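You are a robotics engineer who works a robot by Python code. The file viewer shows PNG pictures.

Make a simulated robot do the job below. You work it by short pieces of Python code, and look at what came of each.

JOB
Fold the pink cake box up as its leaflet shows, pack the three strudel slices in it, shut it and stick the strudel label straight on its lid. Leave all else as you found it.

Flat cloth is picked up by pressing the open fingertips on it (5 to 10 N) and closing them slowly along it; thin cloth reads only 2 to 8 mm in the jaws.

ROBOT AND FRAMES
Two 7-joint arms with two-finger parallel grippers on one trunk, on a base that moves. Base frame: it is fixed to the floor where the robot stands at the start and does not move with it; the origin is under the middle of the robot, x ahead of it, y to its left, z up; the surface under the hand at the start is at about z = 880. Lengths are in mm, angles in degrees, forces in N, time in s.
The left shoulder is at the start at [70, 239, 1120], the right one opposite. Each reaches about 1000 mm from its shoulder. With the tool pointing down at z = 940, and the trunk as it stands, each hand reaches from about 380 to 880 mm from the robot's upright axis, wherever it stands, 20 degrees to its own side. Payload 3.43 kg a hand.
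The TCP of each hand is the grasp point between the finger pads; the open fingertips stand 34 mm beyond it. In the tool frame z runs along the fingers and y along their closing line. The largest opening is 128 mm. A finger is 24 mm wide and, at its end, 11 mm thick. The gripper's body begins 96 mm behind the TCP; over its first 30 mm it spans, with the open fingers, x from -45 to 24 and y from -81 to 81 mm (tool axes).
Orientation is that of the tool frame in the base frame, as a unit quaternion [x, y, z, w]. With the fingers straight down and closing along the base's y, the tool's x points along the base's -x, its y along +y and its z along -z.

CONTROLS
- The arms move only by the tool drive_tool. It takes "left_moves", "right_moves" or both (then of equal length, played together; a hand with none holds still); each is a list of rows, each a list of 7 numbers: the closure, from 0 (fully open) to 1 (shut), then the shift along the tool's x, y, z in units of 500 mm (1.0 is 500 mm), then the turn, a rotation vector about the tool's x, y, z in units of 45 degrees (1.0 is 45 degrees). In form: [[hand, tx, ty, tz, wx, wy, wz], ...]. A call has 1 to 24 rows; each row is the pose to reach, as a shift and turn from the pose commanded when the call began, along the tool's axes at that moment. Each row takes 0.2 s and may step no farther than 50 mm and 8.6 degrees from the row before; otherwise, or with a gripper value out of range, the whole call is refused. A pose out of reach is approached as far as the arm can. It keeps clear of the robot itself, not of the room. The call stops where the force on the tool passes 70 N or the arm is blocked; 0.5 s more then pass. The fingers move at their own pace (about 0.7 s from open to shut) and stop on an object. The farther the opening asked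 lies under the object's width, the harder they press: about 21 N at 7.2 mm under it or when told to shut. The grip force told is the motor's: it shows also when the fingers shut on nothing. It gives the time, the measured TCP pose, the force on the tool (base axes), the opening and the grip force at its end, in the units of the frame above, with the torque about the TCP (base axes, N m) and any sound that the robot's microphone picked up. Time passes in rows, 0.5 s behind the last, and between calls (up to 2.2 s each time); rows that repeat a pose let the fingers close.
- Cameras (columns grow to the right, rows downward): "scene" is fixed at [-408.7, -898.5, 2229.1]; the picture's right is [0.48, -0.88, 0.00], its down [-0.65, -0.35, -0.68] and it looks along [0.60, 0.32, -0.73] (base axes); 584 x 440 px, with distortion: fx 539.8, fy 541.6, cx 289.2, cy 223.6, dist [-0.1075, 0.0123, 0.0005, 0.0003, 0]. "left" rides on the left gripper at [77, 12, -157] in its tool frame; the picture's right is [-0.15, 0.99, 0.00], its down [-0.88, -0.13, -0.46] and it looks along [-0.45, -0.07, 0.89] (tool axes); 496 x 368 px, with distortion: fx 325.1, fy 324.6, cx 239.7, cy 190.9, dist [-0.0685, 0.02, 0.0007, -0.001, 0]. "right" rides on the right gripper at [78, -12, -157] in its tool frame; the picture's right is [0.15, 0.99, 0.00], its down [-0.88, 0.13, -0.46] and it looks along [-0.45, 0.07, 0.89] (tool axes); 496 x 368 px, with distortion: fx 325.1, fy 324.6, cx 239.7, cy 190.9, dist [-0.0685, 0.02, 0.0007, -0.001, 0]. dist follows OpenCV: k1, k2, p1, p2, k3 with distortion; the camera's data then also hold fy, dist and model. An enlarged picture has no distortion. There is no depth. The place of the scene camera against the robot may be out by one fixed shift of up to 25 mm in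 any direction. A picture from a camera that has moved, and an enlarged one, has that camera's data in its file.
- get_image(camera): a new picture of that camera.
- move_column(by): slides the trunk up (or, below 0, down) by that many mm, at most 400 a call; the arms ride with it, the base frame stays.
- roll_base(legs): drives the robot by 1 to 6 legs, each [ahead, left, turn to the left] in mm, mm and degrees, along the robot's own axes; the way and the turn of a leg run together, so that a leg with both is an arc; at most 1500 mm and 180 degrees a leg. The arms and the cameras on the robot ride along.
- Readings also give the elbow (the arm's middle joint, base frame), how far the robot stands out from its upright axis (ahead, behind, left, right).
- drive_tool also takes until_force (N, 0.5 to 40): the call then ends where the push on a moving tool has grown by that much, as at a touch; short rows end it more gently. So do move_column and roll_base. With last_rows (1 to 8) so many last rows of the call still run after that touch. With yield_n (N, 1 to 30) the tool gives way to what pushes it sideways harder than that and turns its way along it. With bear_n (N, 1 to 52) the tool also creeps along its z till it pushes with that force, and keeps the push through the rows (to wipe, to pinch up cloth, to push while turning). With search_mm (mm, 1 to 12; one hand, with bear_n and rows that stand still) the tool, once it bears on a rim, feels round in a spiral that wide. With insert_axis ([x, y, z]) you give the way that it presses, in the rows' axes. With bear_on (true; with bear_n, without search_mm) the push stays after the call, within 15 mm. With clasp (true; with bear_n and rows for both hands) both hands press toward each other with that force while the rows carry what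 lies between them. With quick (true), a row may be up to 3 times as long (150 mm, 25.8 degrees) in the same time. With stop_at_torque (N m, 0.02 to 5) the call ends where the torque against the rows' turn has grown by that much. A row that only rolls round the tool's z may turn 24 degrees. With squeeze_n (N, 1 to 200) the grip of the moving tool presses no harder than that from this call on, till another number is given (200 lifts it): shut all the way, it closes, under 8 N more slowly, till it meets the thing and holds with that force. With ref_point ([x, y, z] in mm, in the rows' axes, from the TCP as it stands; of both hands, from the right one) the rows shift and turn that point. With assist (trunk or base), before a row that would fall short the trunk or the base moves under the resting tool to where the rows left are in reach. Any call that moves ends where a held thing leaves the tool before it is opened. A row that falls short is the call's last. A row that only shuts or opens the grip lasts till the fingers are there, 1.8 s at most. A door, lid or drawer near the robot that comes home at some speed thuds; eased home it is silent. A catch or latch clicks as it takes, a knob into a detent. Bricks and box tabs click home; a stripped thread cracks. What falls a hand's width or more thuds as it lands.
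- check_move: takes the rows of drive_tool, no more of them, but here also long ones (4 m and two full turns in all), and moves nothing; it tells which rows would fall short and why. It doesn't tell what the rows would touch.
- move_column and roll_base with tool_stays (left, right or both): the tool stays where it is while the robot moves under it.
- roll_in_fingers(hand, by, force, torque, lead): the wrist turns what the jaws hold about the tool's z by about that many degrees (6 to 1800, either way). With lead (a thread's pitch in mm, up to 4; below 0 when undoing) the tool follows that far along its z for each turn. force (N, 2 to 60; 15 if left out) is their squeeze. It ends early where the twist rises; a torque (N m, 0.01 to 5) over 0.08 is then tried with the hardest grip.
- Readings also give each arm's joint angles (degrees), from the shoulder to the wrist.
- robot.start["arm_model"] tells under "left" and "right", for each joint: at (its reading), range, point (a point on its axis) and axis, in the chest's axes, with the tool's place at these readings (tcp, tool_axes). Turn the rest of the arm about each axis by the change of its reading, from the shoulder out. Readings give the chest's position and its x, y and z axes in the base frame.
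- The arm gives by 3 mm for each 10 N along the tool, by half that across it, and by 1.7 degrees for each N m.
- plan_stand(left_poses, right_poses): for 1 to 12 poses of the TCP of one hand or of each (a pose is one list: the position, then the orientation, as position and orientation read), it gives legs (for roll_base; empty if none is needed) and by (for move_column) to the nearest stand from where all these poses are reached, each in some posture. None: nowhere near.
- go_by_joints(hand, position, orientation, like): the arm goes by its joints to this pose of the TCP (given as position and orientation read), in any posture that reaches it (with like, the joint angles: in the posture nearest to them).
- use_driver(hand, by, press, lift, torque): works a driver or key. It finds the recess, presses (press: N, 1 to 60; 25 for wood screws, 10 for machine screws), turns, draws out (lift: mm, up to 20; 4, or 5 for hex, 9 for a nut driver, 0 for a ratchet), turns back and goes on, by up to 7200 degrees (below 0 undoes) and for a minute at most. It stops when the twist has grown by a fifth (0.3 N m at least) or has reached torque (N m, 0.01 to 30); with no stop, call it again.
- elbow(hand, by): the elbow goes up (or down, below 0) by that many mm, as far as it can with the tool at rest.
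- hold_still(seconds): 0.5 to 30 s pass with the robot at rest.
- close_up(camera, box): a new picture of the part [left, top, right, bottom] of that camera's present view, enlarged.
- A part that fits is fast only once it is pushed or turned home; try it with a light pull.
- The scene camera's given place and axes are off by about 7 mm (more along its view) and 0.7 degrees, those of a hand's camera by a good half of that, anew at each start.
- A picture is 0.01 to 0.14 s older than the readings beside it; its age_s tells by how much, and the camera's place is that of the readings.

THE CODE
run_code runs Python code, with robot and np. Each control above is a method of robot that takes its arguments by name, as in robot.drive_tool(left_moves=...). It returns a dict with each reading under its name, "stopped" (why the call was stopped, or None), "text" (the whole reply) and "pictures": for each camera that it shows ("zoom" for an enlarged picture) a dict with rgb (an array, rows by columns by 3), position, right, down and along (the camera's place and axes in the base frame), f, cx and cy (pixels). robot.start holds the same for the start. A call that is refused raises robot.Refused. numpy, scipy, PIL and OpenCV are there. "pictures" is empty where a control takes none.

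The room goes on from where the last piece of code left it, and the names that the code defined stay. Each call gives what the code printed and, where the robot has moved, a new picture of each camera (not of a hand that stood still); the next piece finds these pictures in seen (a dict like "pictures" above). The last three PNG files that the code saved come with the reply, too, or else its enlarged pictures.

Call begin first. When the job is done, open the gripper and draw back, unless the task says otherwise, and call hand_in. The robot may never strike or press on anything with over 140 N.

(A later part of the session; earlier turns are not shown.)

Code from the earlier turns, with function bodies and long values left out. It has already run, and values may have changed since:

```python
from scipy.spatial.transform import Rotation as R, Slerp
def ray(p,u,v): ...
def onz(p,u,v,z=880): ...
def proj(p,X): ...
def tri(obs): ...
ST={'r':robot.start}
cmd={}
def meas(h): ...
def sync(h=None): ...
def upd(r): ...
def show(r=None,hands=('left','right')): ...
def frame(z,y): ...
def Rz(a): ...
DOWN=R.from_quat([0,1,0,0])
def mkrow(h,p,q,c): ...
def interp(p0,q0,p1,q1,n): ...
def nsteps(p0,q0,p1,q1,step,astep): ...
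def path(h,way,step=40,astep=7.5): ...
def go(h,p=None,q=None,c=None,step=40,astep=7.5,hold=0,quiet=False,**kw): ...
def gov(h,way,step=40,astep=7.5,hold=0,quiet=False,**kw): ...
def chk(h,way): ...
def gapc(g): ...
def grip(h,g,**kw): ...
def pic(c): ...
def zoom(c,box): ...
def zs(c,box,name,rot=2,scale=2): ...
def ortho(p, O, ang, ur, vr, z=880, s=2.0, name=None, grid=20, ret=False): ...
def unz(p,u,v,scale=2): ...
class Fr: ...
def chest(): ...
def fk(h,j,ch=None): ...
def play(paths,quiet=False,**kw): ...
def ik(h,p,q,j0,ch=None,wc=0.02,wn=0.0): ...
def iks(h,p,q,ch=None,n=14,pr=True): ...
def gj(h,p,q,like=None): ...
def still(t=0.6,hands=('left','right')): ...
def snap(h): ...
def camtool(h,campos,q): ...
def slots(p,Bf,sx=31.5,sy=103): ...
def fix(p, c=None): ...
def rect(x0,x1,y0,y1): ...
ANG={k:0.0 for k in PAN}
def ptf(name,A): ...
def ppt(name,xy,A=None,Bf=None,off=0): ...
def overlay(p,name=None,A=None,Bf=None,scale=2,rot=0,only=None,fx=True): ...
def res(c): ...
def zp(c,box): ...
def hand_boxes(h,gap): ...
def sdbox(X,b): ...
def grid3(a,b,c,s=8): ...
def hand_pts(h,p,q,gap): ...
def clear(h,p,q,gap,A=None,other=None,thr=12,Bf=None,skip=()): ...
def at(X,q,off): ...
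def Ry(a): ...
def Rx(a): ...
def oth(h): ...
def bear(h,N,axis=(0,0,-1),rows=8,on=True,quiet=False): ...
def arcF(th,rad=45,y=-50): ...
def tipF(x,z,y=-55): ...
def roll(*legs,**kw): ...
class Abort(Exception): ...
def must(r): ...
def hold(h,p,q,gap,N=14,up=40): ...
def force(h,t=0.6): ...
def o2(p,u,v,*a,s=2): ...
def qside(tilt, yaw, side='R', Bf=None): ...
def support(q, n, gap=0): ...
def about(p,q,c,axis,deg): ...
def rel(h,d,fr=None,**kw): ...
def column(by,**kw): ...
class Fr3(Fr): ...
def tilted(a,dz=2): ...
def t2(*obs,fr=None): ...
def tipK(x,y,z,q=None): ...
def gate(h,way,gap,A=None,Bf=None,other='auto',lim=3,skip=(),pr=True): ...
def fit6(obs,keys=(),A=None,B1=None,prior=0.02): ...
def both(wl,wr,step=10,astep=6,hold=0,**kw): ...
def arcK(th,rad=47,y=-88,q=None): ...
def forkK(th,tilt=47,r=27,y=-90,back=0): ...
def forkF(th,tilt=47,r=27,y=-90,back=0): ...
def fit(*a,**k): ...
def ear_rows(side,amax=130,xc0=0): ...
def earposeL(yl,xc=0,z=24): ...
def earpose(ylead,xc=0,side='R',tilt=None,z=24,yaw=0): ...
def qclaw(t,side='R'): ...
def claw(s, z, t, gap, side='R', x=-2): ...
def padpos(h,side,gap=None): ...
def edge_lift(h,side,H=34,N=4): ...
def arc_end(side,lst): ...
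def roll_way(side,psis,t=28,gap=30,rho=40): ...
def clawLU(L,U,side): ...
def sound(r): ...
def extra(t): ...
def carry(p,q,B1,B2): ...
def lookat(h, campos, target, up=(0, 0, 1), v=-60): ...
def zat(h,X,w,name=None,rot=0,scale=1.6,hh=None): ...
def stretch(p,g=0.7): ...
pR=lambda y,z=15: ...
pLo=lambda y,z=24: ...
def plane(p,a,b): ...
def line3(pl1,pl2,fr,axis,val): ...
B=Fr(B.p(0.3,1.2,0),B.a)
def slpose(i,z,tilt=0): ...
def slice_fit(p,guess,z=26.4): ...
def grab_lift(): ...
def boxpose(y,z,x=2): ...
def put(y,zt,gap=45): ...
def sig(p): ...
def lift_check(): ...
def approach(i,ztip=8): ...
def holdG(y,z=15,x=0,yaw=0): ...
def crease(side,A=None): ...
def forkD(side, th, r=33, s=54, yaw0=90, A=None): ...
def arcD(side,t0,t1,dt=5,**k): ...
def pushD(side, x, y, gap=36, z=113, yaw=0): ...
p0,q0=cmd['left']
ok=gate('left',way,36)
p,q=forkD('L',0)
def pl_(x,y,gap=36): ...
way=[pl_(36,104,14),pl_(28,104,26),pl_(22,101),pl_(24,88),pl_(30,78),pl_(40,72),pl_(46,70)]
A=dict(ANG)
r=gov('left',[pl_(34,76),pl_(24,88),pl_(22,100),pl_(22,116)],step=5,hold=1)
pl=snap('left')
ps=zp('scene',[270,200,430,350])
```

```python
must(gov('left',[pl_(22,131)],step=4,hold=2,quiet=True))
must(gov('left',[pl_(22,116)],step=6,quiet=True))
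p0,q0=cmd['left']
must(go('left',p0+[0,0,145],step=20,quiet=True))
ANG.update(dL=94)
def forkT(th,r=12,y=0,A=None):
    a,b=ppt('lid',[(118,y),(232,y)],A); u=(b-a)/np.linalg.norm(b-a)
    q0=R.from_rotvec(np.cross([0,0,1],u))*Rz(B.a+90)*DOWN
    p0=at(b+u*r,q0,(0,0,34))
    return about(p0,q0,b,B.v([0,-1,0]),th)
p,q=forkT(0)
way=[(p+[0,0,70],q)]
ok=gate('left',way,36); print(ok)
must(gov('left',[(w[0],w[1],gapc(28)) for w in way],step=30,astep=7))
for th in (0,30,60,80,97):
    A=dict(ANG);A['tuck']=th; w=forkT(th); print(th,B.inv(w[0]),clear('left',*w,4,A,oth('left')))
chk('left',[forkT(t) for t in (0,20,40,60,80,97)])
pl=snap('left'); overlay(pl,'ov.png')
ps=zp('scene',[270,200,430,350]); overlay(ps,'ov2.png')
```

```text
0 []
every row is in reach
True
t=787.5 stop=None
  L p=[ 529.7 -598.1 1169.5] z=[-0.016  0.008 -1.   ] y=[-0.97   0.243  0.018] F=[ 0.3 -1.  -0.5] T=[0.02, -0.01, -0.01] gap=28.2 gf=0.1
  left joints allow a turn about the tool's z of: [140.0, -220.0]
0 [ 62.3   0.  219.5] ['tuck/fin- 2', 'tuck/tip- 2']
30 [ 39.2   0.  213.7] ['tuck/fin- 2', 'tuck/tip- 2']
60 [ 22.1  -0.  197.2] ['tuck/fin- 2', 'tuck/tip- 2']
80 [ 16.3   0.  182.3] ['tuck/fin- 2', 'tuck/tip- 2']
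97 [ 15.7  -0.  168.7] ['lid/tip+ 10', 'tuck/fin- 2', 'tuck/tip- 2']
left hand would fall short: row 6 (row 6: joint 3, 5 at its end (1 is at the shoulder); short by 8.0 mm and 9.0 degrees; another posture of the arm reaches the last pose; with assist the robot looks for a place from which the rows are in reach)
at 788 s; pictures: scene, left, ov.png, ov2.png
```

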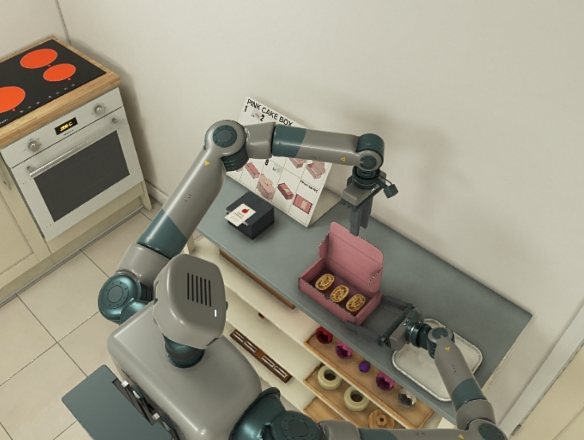

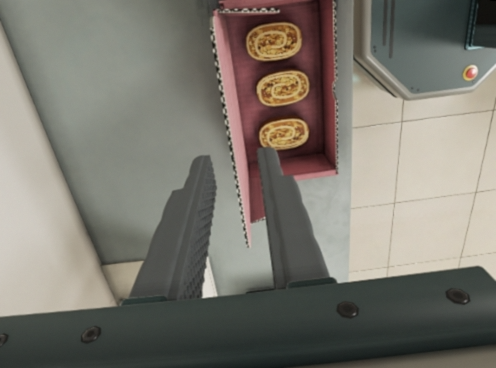

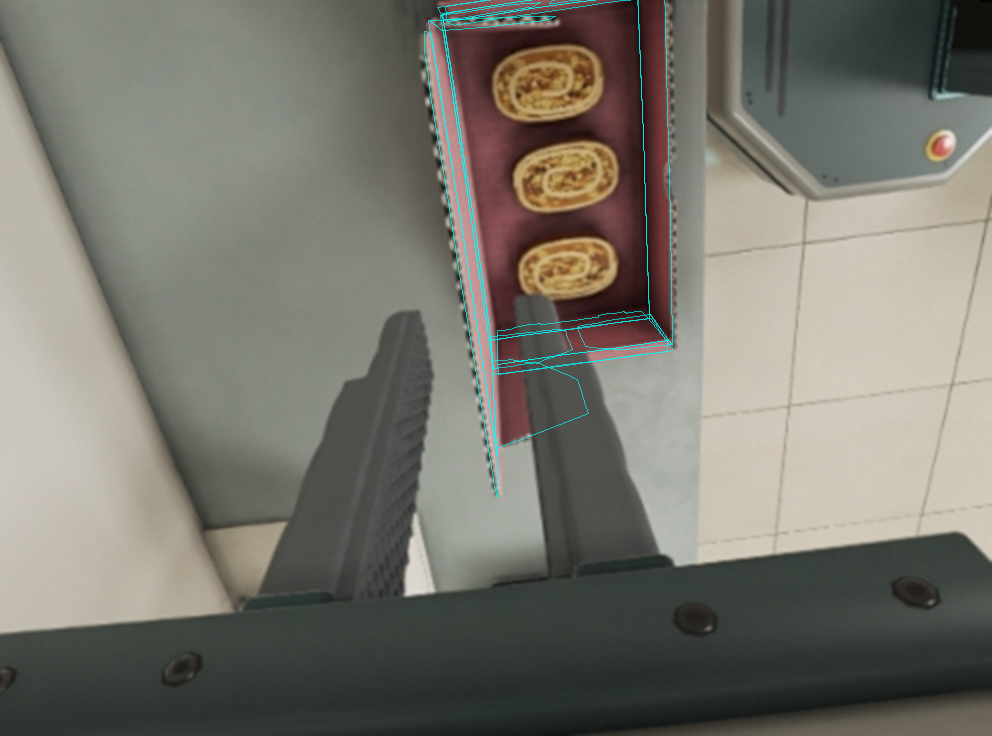

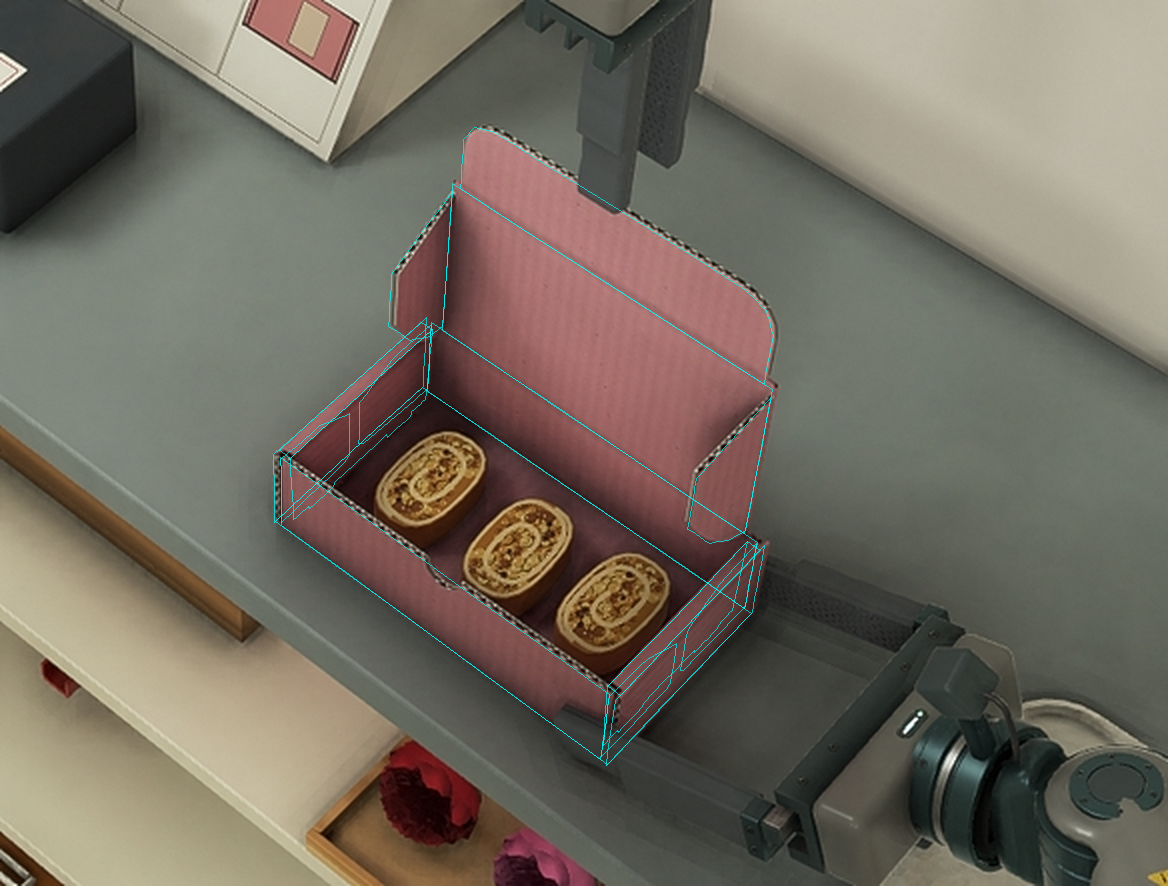

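```python
def forkT(th,r=14,y=0,lean=0,A=None,back=0):
    a,b=ppt('lid',[(118,y),(232,y)],A); u=(b-a)/np.linalg.norm(b-a)
    q0=R.from_rotvec(np.cross([0,0,1],u))*Rz(B.a)*Rx(-lean)*Rz(90)*DOWN
    p0=at(b+u*(r+back),q0,(0,0,34))
    return about(p0,q0,b,B.v([0,-1,0]),th)
for lean in (15,25,35):
    print(lean, B.iv(forkT(0,lean=lean)[1].apply([0,0,1])))
    chk('left',[forkT(0,lean=lean,back=60)]+[forkT(t,lean=lean) for t in (0,15,30,45,60,70,80,90,100)])
print(ST['r']['left_joint angles'], [(j['range']) for j in robot.start['arm_model']['left']['joints']] if 'joints' in robot.start['arm_model']['left'] else robot.start['arm_model']['left'])
```

```text
15 [-0.  -0.3 -1. ]
left hand would fall short: row 7, 8, 9, 10 (row 7: joint 5 at its end (1 is at the shoulder); short by 5.0 mm and 6.0 degrees; another posture of the arm reaches the last pose; with assist the robot looks for a place from which the rows are in reach)
25 [-0.  -0.4 -0.9]
left hand would fall short: row 7, 8, 9, 10 (row 7: joint 5 at its end (1 is at the shoulder); short by 3.0 mm and 4.0 degrees; another posture of the arm reaches the last pose; with assist the robot looks for a place from which the rows are in reach)
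35 [-0.  -0.6 -0.8]
every row is in reach
[113.2, 14.5, -104.7, 75.5, -65.7, 88.4, -32.3] {'at': [104.81, 8.54, -77.17, 82.57, -76.99, 106.32, -102.44], 'range': [[-66.0, 170.0], [-23.0, 147.0], [-147.0, 147.0], [2.0, 144.0], [-164.0, 164.0], [-115.0, 115.0], [-172.0, 172.0]], 'point': [[66.2, 165.4, 0.3], [66.2, 241.5, 0.1], [188.9, 260.7, 33.0], [478.1, 273.9, 118.0], [530.7, 181.9, 155.9], [577.7, -32.4, 221.1], [578.0, -32.6, 166.1]], 'axis': [[0.0, -1.0, 0.0019], [-0.259, 0.0018, 0.9659], [-0.9552, -0.149, -0.2558], [0.2843, -0.2214, -0.9328], [-0.2051, 0.9364, -0.2847], [0.9765, 0.2155, 0.0053], [-0.006, 0.0026, 1.0]], 'slides': [False, False, False, False, False, False, False], 'tcp': [579.1, -33.1, -14.9], 'tool_axes': [[-1.0, -0.0001, -0.006], [-0.0001, 1.0, -0.0026], [0.006, -0.0026, -1.0]]}
at 788 s; pictures: scene
```

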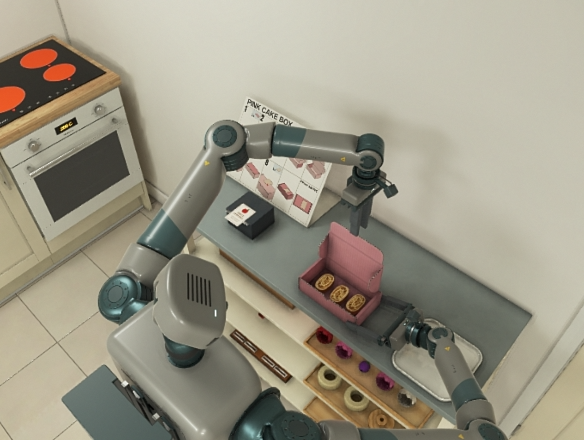

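```python
for lean in (0,35,45,55):
    j=np.array(ST['r']['left_joint angles'],float); print('lean',lean)
    for l in np.linspace(0,lean,5):
        res=ik('left',*forkT(0,lean=l,back=50),j); j=res[0]
    for th in range(0,101,5):
        res=ik('left',*forkT(th,lean=lean),j); j=res[0]
        if th%20==0: print('  ',th,np.round(j),np.round(res[1:],1) if len(res)<4 else np.round(res[1:3],1))
```

```text
lean 0
   0 [ 106.   16. -104.   78.  -72.   85.  -30.] [ 0. 30.]
   20 [ 107.   22. -102.  100.  -95.   78.  -10.] [ 0. 37.]
   40 [ 106.   23. -106.  117. -120.   79.   10.] [ 0.  26.6]
   60 [ 106.   19. -117.  128. -147.   89.   30.] [ 0.  16.4]
   80 [ 108.    5. -138.  129. -164.  103.   54.] [0. 0.]
   100 [ 105.   -7. -147.  121. -164.  115.   65.] [40.1  0. ]
lean 35
   0 [ 90.  34. -84.  87. -68.  69. -40.] [ 0.  46.2]
   20 [ 90.  41. -86. 105. -88.  55. -32.] [ 0.  38.9]
   40 [  75.   44.  -72.  119. -120.   57.  -25.] [ 0.  24.8]
   60 [  43.   34.  -41.  128. -144.   66.  -44.] [ 0.  16.3]
   80 [  17.   11.  -15.  129. -151.   60.  -87.] [ 0.  13.3]
   100 [   9.    8.  -13.  122. -139.   34. -117.] [ 0.  21.8]
lean 45
   0 [ 84.  37. -78.  88. -64.  64. -45.] [ 0.  50.6]
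   20 [ 78.  43. -73. 103. -84.  54. -42.] [ 0.  40.6]
   40 [  68.   46.  -66.  116. -109.   47.  -39.] [ 0.  28.4]
   60 [  39.   36.  -36.  123. -129.   55.  -57.] [ 0.  21.2]
   80 [  21.   21.  -18.  124. -133.   51.  -90.] [ 0.  20.3]
   100 [  16.   24.  -23.  118. -124.   25. -116.] [ 0.  25.9]
lean 55
   0 [ 78.  40. -75.  87. -57.  59. -53.] [ 0.  55.7]
   20 [ 73.  45. -70. 100. -73.  48. -55.] [ 0.  43.5]
   40 [ 72.  49. -76. 110. -89.  31. -58.] [ 0.  33.6]
   60 [  46.   44.  -48.  116. -110.   37.  -68.] [ 0.  27.8]
   80 [  31.   38.  -35.  117. -113.   32.  -94.] [ 0.  27.1]
   100 [  41.   47.  -60.  112. -106.   -2. -113.] [ 0.  31.5]
at 788 s; pictures: none, as the robot has not moved
```

```python
kw=dict(lean=42,r=17)
for th in (0,30,60,80,97):
    A=dict(ANG);A['tuck']=th; w=forkT(th,**kw); print(th,B.inv(w[0]),clear('left',*w,4,A,oth('left')))
must(gov('left',[forkT(0,back=62,**kw)],step=20,astep=5,quiet=True))
r=gov('left',[forkT(0,**kw)],step=8,until_force=3,quiet=True); must(r)
must(go('left',c=gapc(3.5),hold=2,quiet=True))
def arcT(t0,t1,dt=3.5,**k):
    n=int(np.ceil(abs(t1-t0)/dt)); return [forkT(t,**k) for t in np.linspace(t0,t1,n+1)[1:]]
r=gov('left',arcT(0,50,**kw),hold=1); must(r)
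show(hands=('right',))
A=dict(ANG);A['tuck']=50
overlay(snap('left'),'ov.png',A)
ps=zp('scene',[270,200,430,350]); overlay(ps,'ov2.png',A)
```

```text
0 [ 62.2  22.8 215.7] ['lid/tip+ 9', 'lid/tip- 9', 'tuck/fin- 2', 'tuck/tip- 2']
30 [ 41.   22.8 210.5] ['lid/tip+ 9', 'lid/tip- 9', 'tuck/fin- 2', 'tuck/tip- 2']
60 [ 25.3  22.8 195.3] ['lid/tip+ 9', 'lid/tip- 9', 'tuck/fin- 2', 'tuck/tip- 2']
80 [ 20.   22.8 181.5] ['lid/tip+ 9', 'lid/tip- 9', 'tuck/fin- 2', 'tuck/tip- 2']
97 [ 19.5  22.8 169.1] ['lid/tip+ 7', 'lid/tip- 9', 'tuck/fin- 2', 'tuck/tip- 2']
t=797.9 stop=None
  L p=[ 503.  -566.6 1083. ] z=[ 0.378 -0.786 -0.489] y=[-0.636  0.163 -0.754] F=[-1.8  1.   3. ] T=[0.01, 0.18, -0.12] gap=5.6 gf=4.0
  left joints allow a turn about the tool's z of: [190.0, -260.0]
t=797.9 stop=None
  R p=[ 444.7 -690.7  907.2] z=[ 0.233  0.911 -0.34 ] y=[ 0.969 -0.248  0.001] F=[ 1.8  0.  -0.7] T=[0.13, -0.08, -0.14] gap=120.5 gf=8.9
at 798 s; pictures: scene, left, ov.png, ov2.png
```

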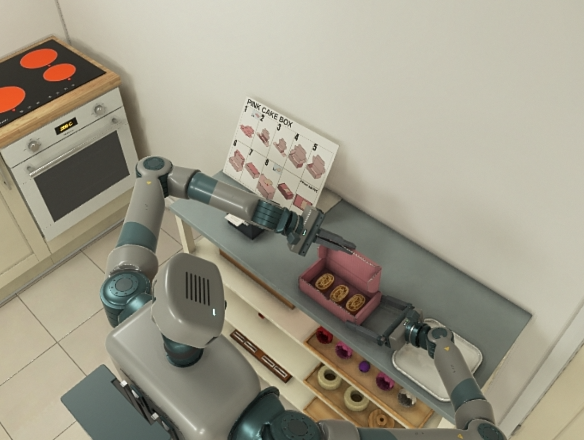

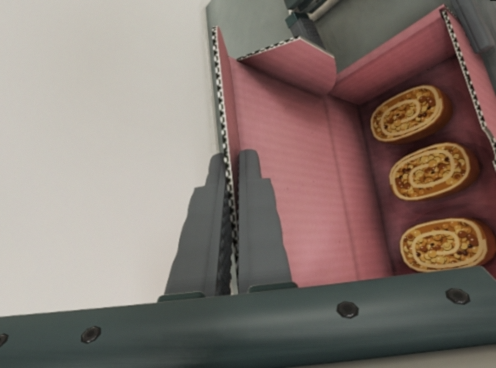

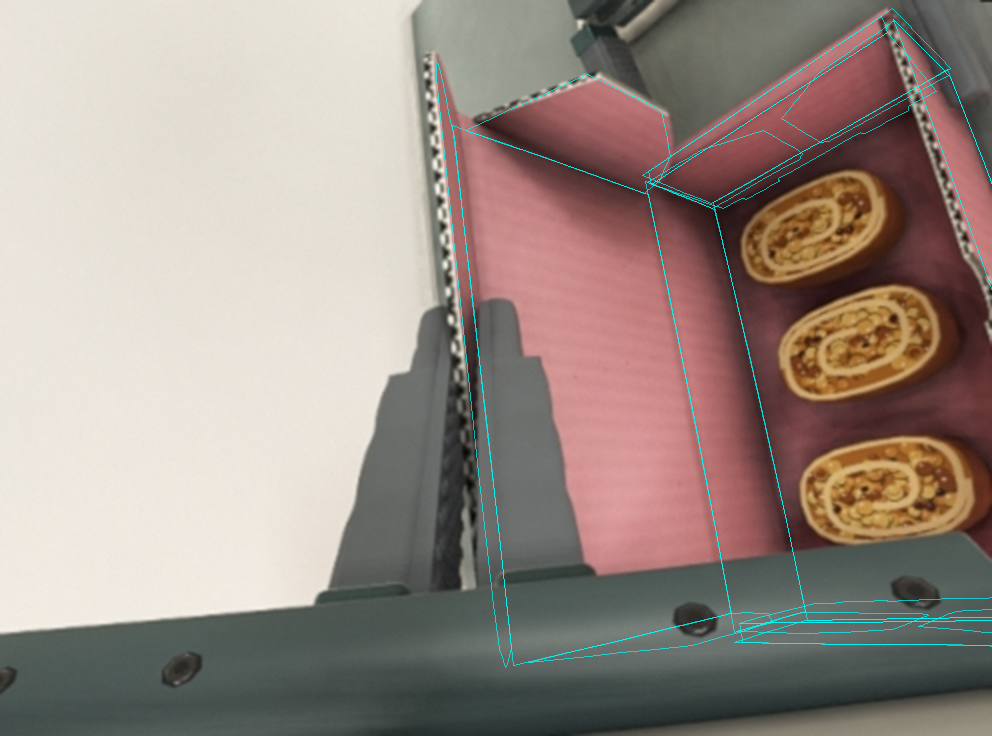

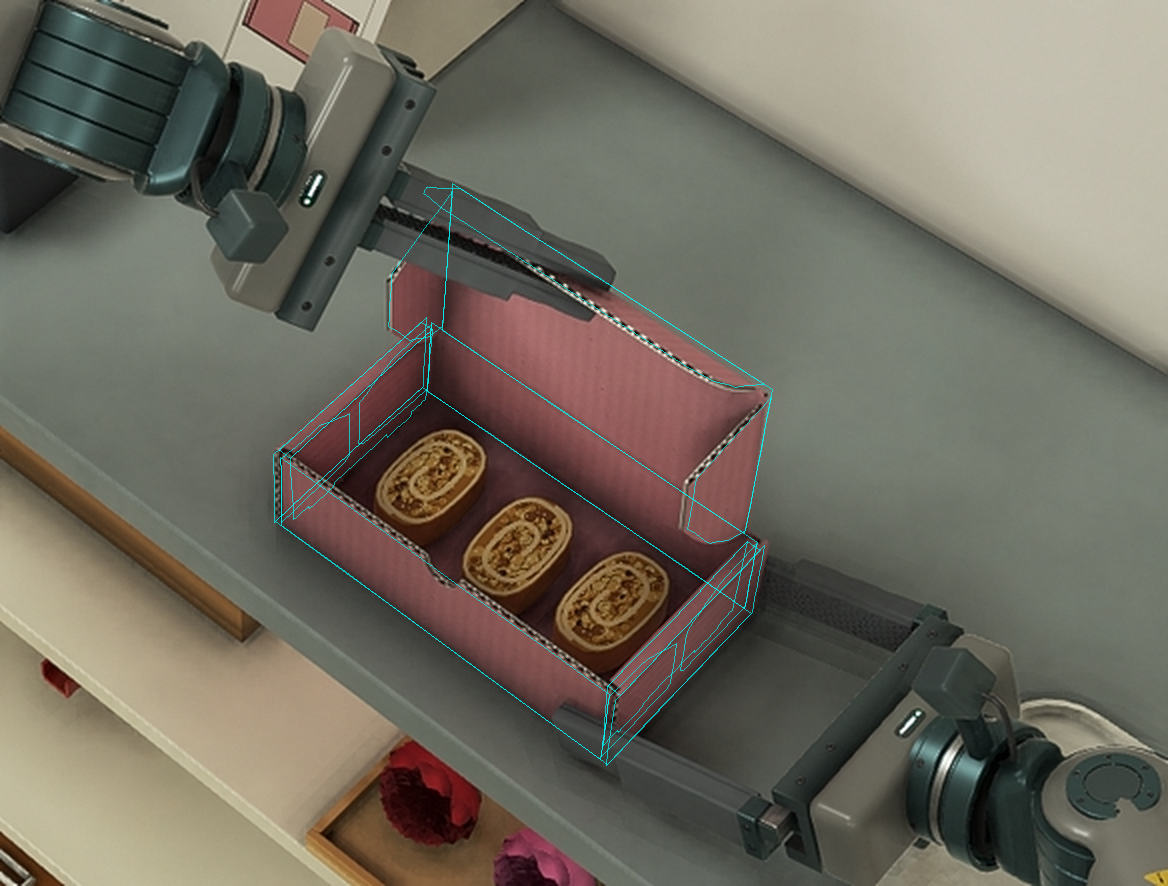

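```python
chk('left',[forkT(t,**kw) for t in (60,70,80,90,99)])
r=gov('left',arcT(50,99,dt=3,**kw),hold=2); must(r)
show(hands=('right',))
A=dict(ANG);A['tuck']=94
overlay(snap('left'),'ov.png',A)
ps=zp('scene',[270,200,430,350]); overlay(ps,'ov2.png',A)
```

```text
every row is in reach
t=799.4 stop=stopped in row 6 (left hand): the held thing left the tool; the commanded pose is now the measured one
  L p=[ 498.8 -566.4 1076.2] z=[ 0.452 -0.802 -0.391] y=[-0.503  0.133 -0.854] F=[-0.8  0.6  1.9] T=[0.11, 0.12, -0.02] gap=4.6 gf=2.8
  left joints allow a turn about the tool's z of: [180.0, -270.0] | stopped in row 6 (left hand): the held thing left the tool; the commanded pose is now the measured one
Traceback (most recent call last):
  File "code126", line 2, in <module>
    r=gov('left',arcT(50,99,dt=3,**kw),hold=2); must(r)
                                                ~~~~^^^
  File "code24", line 4, in must
    if r['bad']: raise Abort(r['text'][-400:])
                 ^^^^^^^^^^^^^^^^^^^^^^^^^^^^^
Abort: t the tool's z of: [180.0, -270.0]
trunk travel left (down, up): [-733.0, 207.0]
robot x, y, heading: [-131.1, -479.8, -14.0]
stands out: [687.0, 299.0, 617.0, 579.0]
chest position: [-127.3, -483.0, 1253.2]
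chest axes: [[0.9695, -0.2452, -0.0038], [0.2452, 0.9695, 0.0001], [0.0037, -0.001, 1.0]]
stopped in row 6 (left hand): the held thing left the tool; the commanded pose is now the measured one
at 799 s; pictures: scene, left
```

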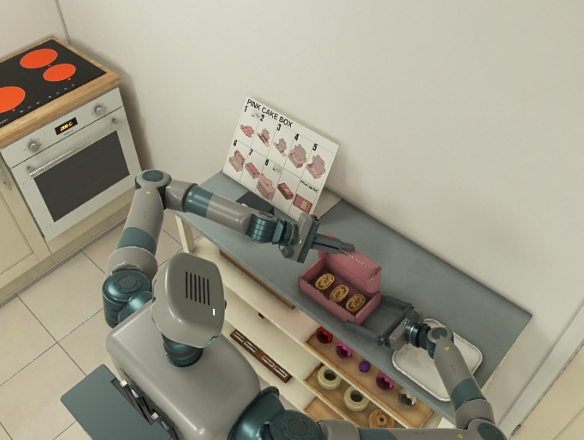

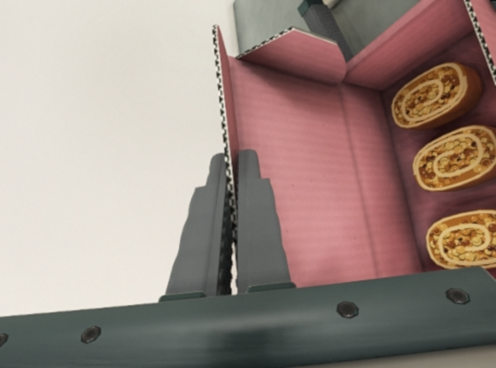

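```python
def thT():
    y=B.iv(meas('left')[1].apply([0,1,0])); return np.degrees(np.arctan2(-y[2],-y[0]))+1
for i in range(4):
    t0=thT(); print('from',t0)
    r=gov('left',arcT(t0,99,dt=3,**kw),hold=2)
    if not r['bad']: break
    if 'held thing' not in str(r['stopped']): break
show(hands=('right',))
A=dict(ANG);A['tuck']=94
overlay(snap('left'),'ov.png',A)
ps=zp('scene',[270,200,430,350]); overlay(ps,'ov2.png',A)
```

```text
from 59.66041007153926
t=801.9 stop=stopped in row 11 (left hand): the held thing left the tool; the commanded pose is now the measured one
  L p=[ 493.3 -563.2 1059.6] z=[ 0.552 -0.829 -0.086] y=[-0.111  0.03  -0.993] F=[-1.   0.3  1.1] T=[0.06, 0.1, 0.01] gap=4.5 gf=1.9
  left joints allow a turn about the tool's z of: [120.0, -190.0] | stopped in row 11 (left hand): the held thing left the tool; the commanded pose is now the measured one
from 84.41075794740223
t=803.4 stop=None
  L p=[ 494.6 -563.4 1050.2] z=[ 0.551 -0.828  0.103] y=[ 0.133 -0.035 -0.991] F=[-2.5 -1.1  5.9] T=[0.02, 0.0, -0.09] gap=4.2 gf=1.0
  left joints allow a turn about the tool's z of: [100.0, -200.0]
t=803.4 stop=None
  R p=[ 444.7 -690.9  907.3] z=[ 0.233  0.911 -0.34 ] y=[ 0.969 -0.248  0.001] F=[ 0.5  1.  -0.4] T=[-0.1, 0.03, 0.01] gap=120.5 gf=9.1
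at 803 s; pictures: scene, left, ov.png, ov2.png
```

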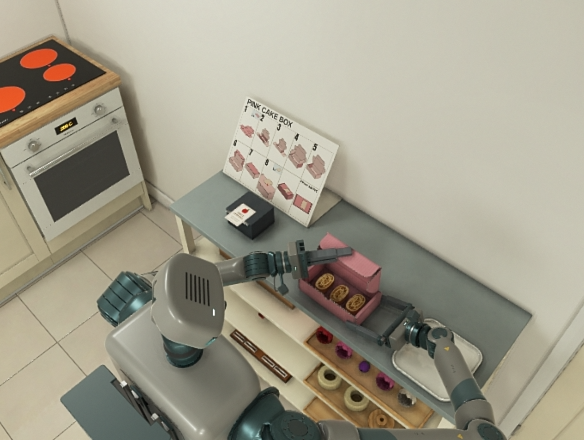

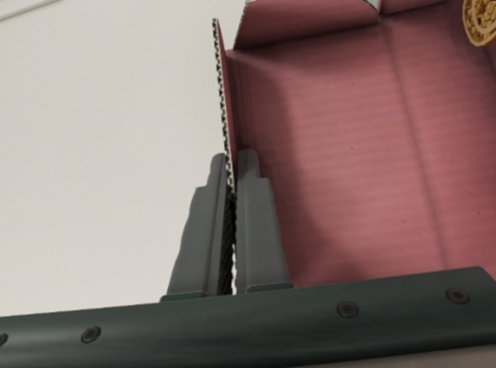

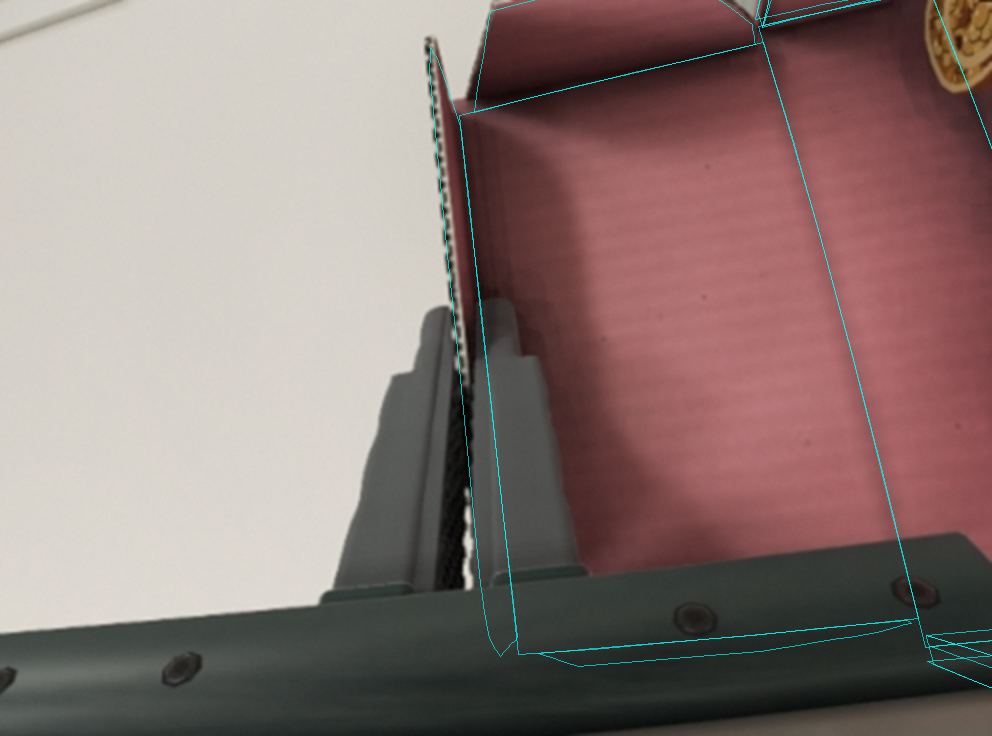

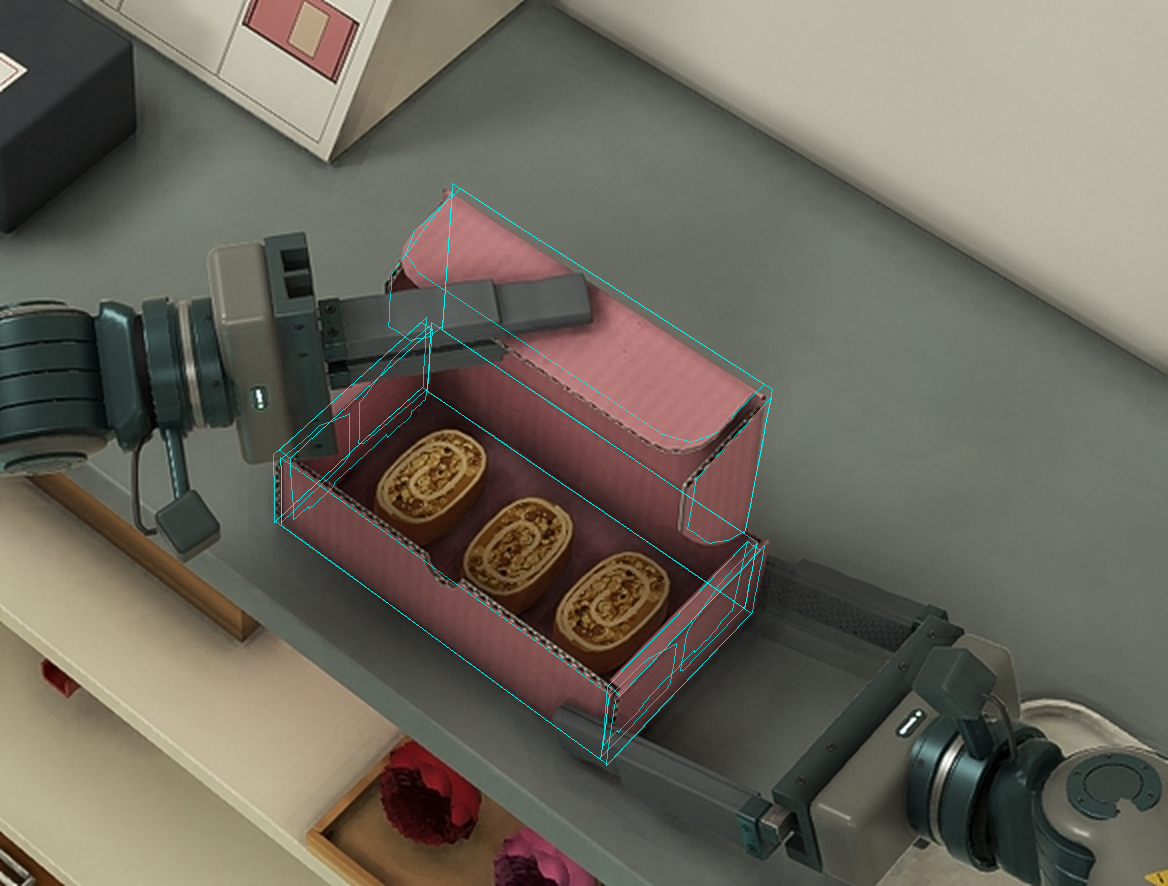

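```python
must(go('left',c=gapc(12),hold=1,quiet=True))
r=gov('left',arcT(99,66,dt=3,**kw),hold=1); must(r)
must(go('left',c=gapc(26),hold=1,quiet=True))
A=dict(ANG);A['tuck']=62
overlay(snap('left'),'ov.png',A)
ps=zp('scene',[270,200,430,350]); overlay(ps,'ov2.png',A)
```

```text
t=807.7 stop=None
  L p=[ 498.6 -564.7 1071.3] z=[ 0.492 -0.812 -0.313] y=[-0.412  0.099 -0.906] F=[-0.2  0.   0.9] T=[0.0, -0.01, 0.0] gap=12.1 gf=0.1
  left joints allow a turn about the tool's z of: [160.0, -160.0]
at 809 s; pictures: scene, left, ov.png, ov2.png
```

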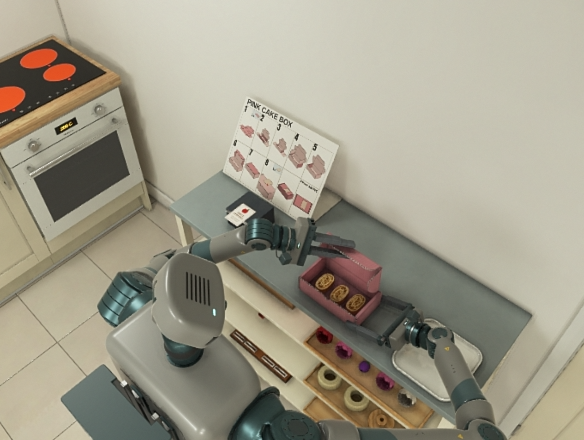

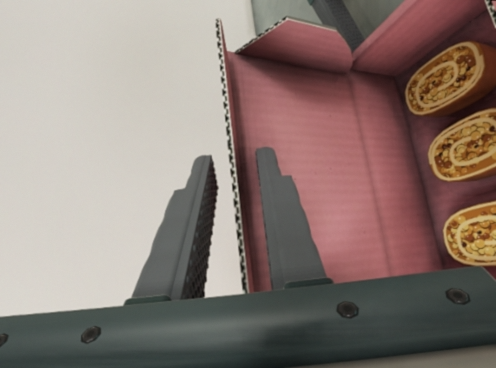

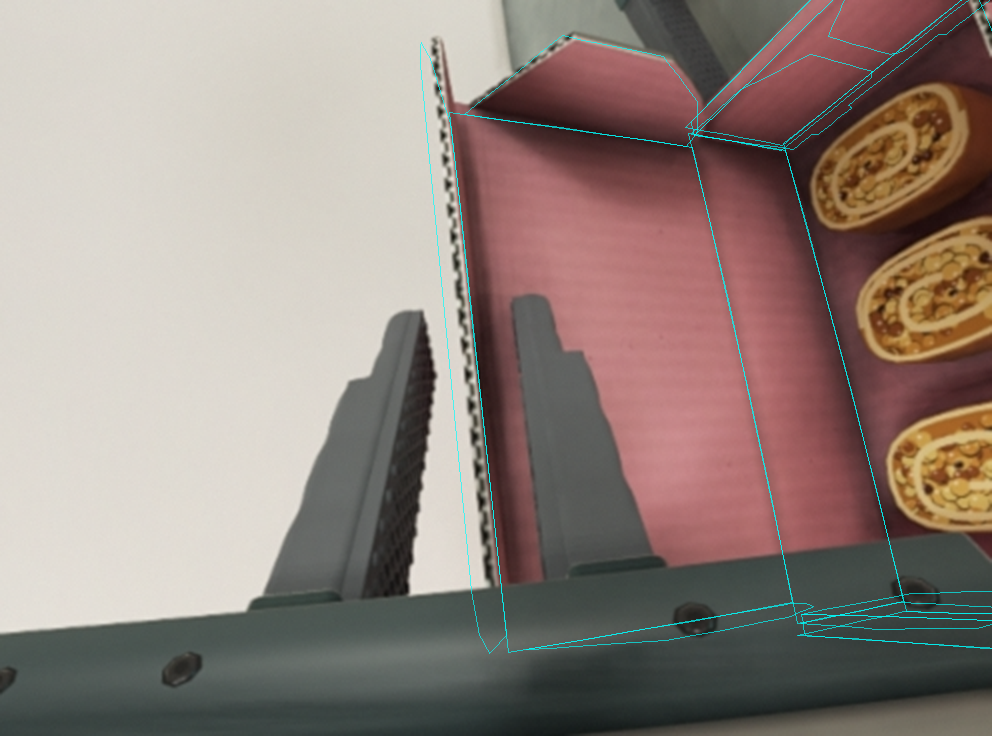

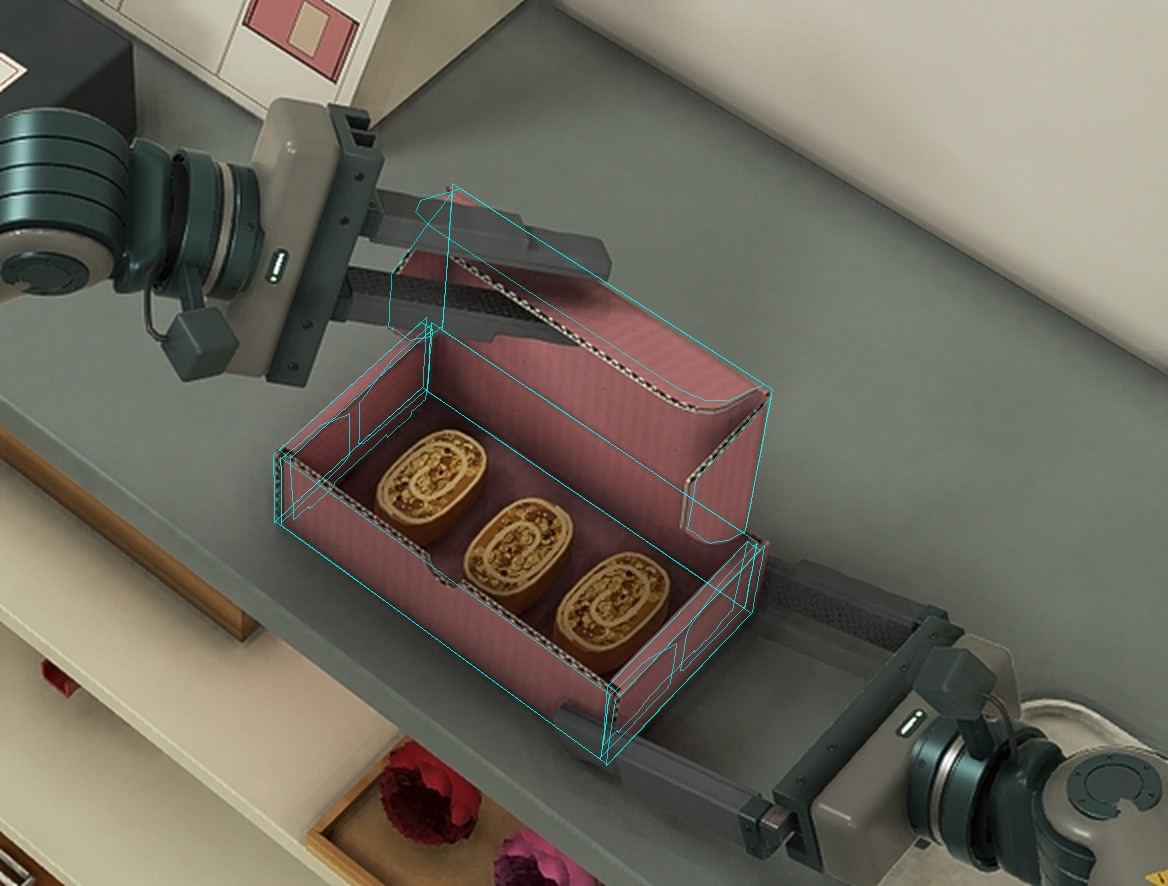

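```python
ANG.update(tuck=66,lid=0.5,dL=97,dR=95)
def AL(al,ph=None):
    A=dict(ANG); A['lid']=180-ANG['K']-al
    if ph is not None: A['tuck']=ph
    return A
YC=-20
def Upt(al,e=26,y=None,off=0): return ppt('lid',(232-e,YC if y is None else y),AL(al),off=-1.4-off)[0]
def qtilt(t): return Rz(B.a)*Ry(-t)*Rz(90)*DOWN
def pushL(al,tilt,gap,e=26,off=0,y=None):
    q=qtilt(tilt); return at(Upt(al,e,y,off),q,(0,-gap/2,34)),q,gapc(gap)
def clawgeo(al,ph,d=30,e=26):
    U=B.inv(Upt(al,e)); L=B.inv(ppt('tuck',(232+d,YC),AL(al,ph),off=-1.4)[0]); c=U-L
    return np.degrees(np.arctan2(c[2],c[0])),np.linalg.norm(c)
print(B.iv(qtilt(30).apply([0,0,1])),B.iv(qtilt(30).apply([0,1,0])))
for al,ph in ((42,66),(42,80),(42,95),(42,106),(30,106),(22,106)):
    t,g=clawgeo(al,ph); w=pushL(al,t,g); print(al,ph,round(t,1),round(g,1),B.inv(ppt('tuck',(286,0),AL(al,ph),off=-1.4)[0]),clear('left',w[0],w[1],g,AL(al,ph),oth('left')))
for al in (89,75,60,50,42):
    w=pushL(al,0,84); print(al,clear('left',w[0],w[1],84,AL(al),oth('left')))
must(gov('left',[forkT(66,back=65,**kw)],step=10,quiet=True))
w=pushL(89.5,0,84,off=8)
way=[forkT(35,back=85,lean=35,r=17),(w[0]+[0,0,95],w[1])]
ok=gate('left',way,30); print(ok)
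if ok:
    must(gov('left',way,step=15,astep=4,quiet=True)); must(go('left',c=gapc(84),hold=1))
    print(ST['r']['left_joint angles'])
    chk('left',[w[:2]]+[pushL(a,0,84)[:2] for a in (75,60,42)]+[pushL(42,-6,48)[:2],pushL(42,16,36)[:2],pushL(22,36,36)[:2],pushL(22,0,70)[:2],pushL(0,0,70)[:2]])
    overlay(snap('left'),'ov.png')
    ps=zp('scene',[270,200,430,350]); overlay(ps,'ov2.png')
```

```text
[ 0.5  0.  -0.9] [-0.9  0.  -0.5]
42 66 -6.4 48.5 [-75.1  -0.  115.1] ['lid/tip- 1', 'tuck/tip+ 2']
42 80 1.3 44.8 [-68.6  -0.  103.6] ['lid/tip- 1', 'tuck/tip+ 2']
42 95 9.7 40.0 [-58.8  -0.   93.5] ['lid/tip- 1', 'tuck/tip+ 2']
42 106 16.1 36.1 [-50.1  -0.   87.9] ['lid/tip- 1', 'tuck/tip+ 2']
30 106 28.1 36.1 [-53.6  -0.   64.4] ['lid/tip- 1', 'tuck/tip+ 2']
22 106 36.1 36.1 [-53.2   0.   48.6] ['F/tip+ 7', 'lid/tip- 1', 'tuck/tip+ 2']
89 ['lid/tip- 1', 'lid/fin- 10', 'tuck/tip- 2', 'tuck/fin- 10']
75 ['lid/tip- 1', 'tuck/tip- 8']
60 ['lid/tip- 1']
50 ['lid/tip- 1']
42 ['lid/tip- 1']
  0 []
  1 []
every row is in reach
True
t=816.7 stop=None
  L p=[ 491.1 -606.8 1155.6] z=[-0.003  0.    -1.   ] y=[-0.969  0.246  0.003] F=[ 1.  0. -1.] T=[-0.01, 0.01, -0.01] gap=83.4 gf=0.0
  left joints allow a turn about the tool's z of: [150.0, -190.0]
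[91.7, 14.5, -69.5, 84.4, -90.5, 111.0, -19.9]
every row is in reach
at 817 s; pictures: scene, left, ov.png, ov2.png
```

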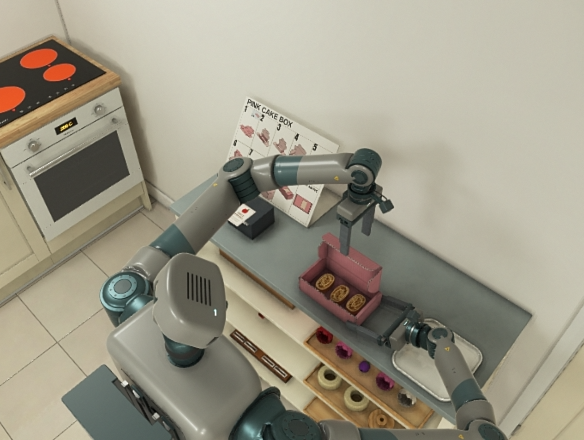

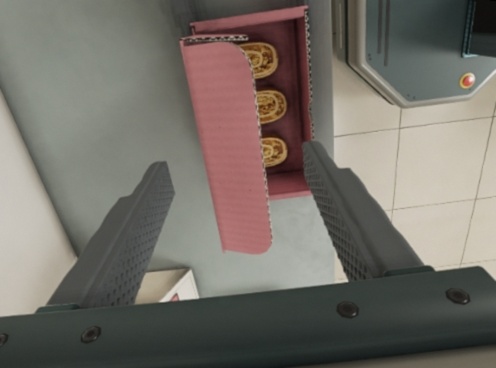

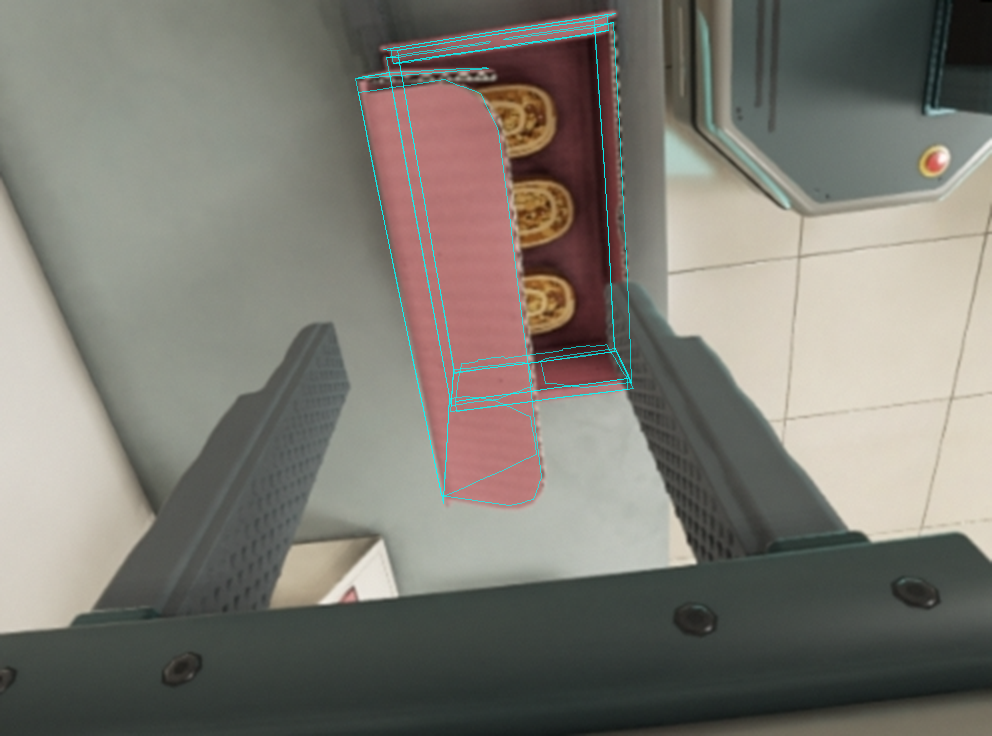

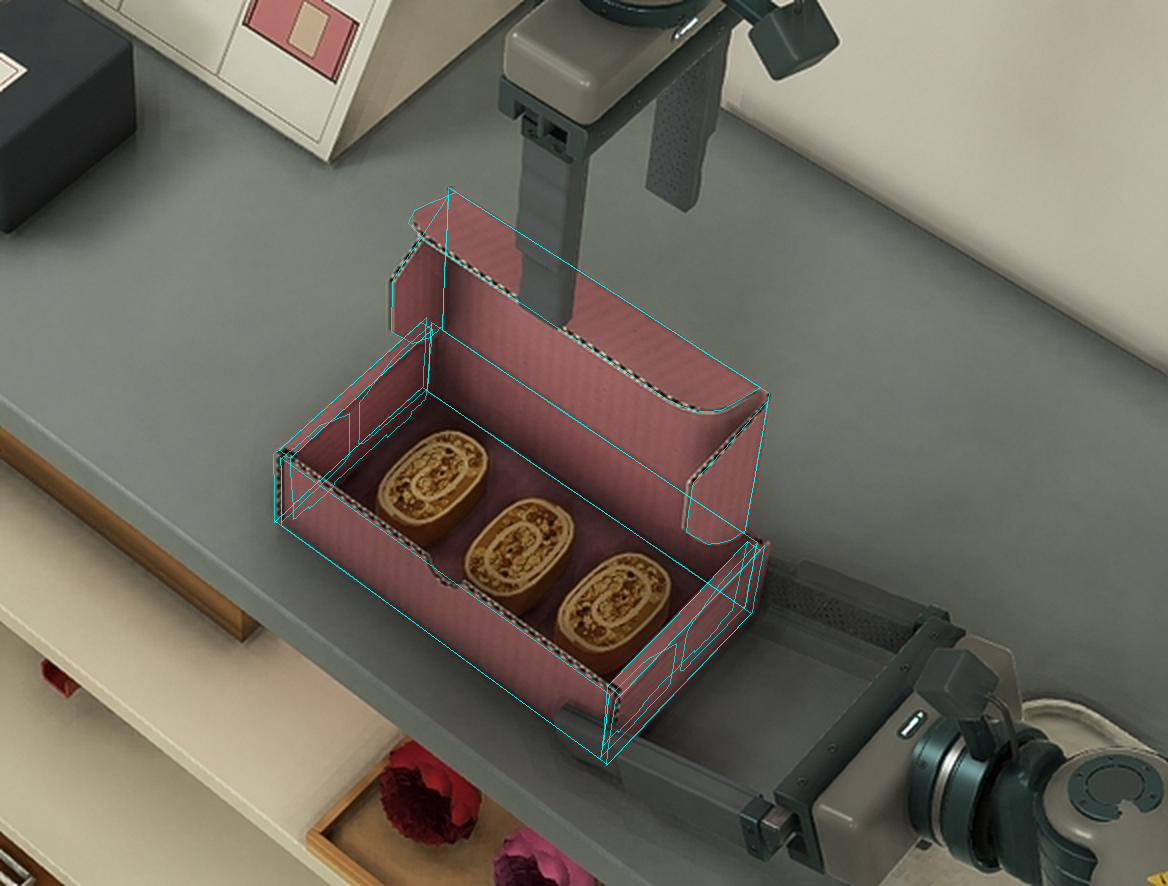

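```python
r=upd(robot.elbow(hand='left',by=120)); print(ST['r']['left_joint angles'],ST['r']['left_elbow']); sync('left')
w=pushL(89.5,0,84,off=8)
must(go('left',w[0],w[1],step=10,until_force=3,quiet=True))
way=[pushL(89.5,0,84,off=1)]+[pushL(a,0,84) for a in np.arange(87,59,-3)]
r=gov('left',way,step=5,hold=1); must(r); show(hands=('right',))
A=AL(60)
overlay(snap('left'),'ov.png',A); overlay(snap('right'),'ov1.png',A)
ps=zp('scene',[270,200,430,350]); overlay(ps,'ov2.png',A)
```

```text
[110.2, 16.3, -99.1, 84.4, -70.5, 88.8, -23.7] [400.3, -275.3, 1390.5]
t=825.4 stop=None
  L p=[ 441.6 -592.6 1051.4] z=[ 0.009 -0.005 -1.   ] y=[-0.971  0.239 -0.01 ] F=[2.7 0.  0.9] T=[-0.06, -0.16, -0.02] gap=84.6 gf=1.3
  left joints allow a turn about the tool's z of: [160.0, -210.0]
t=825.4 stop=None
  R p=[ 443.2 -691.6  908.1] z=[ 0.229  0.912 -0.34 ] y=[ 0.97  -0.243  0.001] F=[-2.1 -0.8 -0.1] T=[-0.08, 0.06, 0.38] gap=120.2 gf=10.2
at 825 s; pictures: scene, left, ov.png, ov1.png, ov2.png
```

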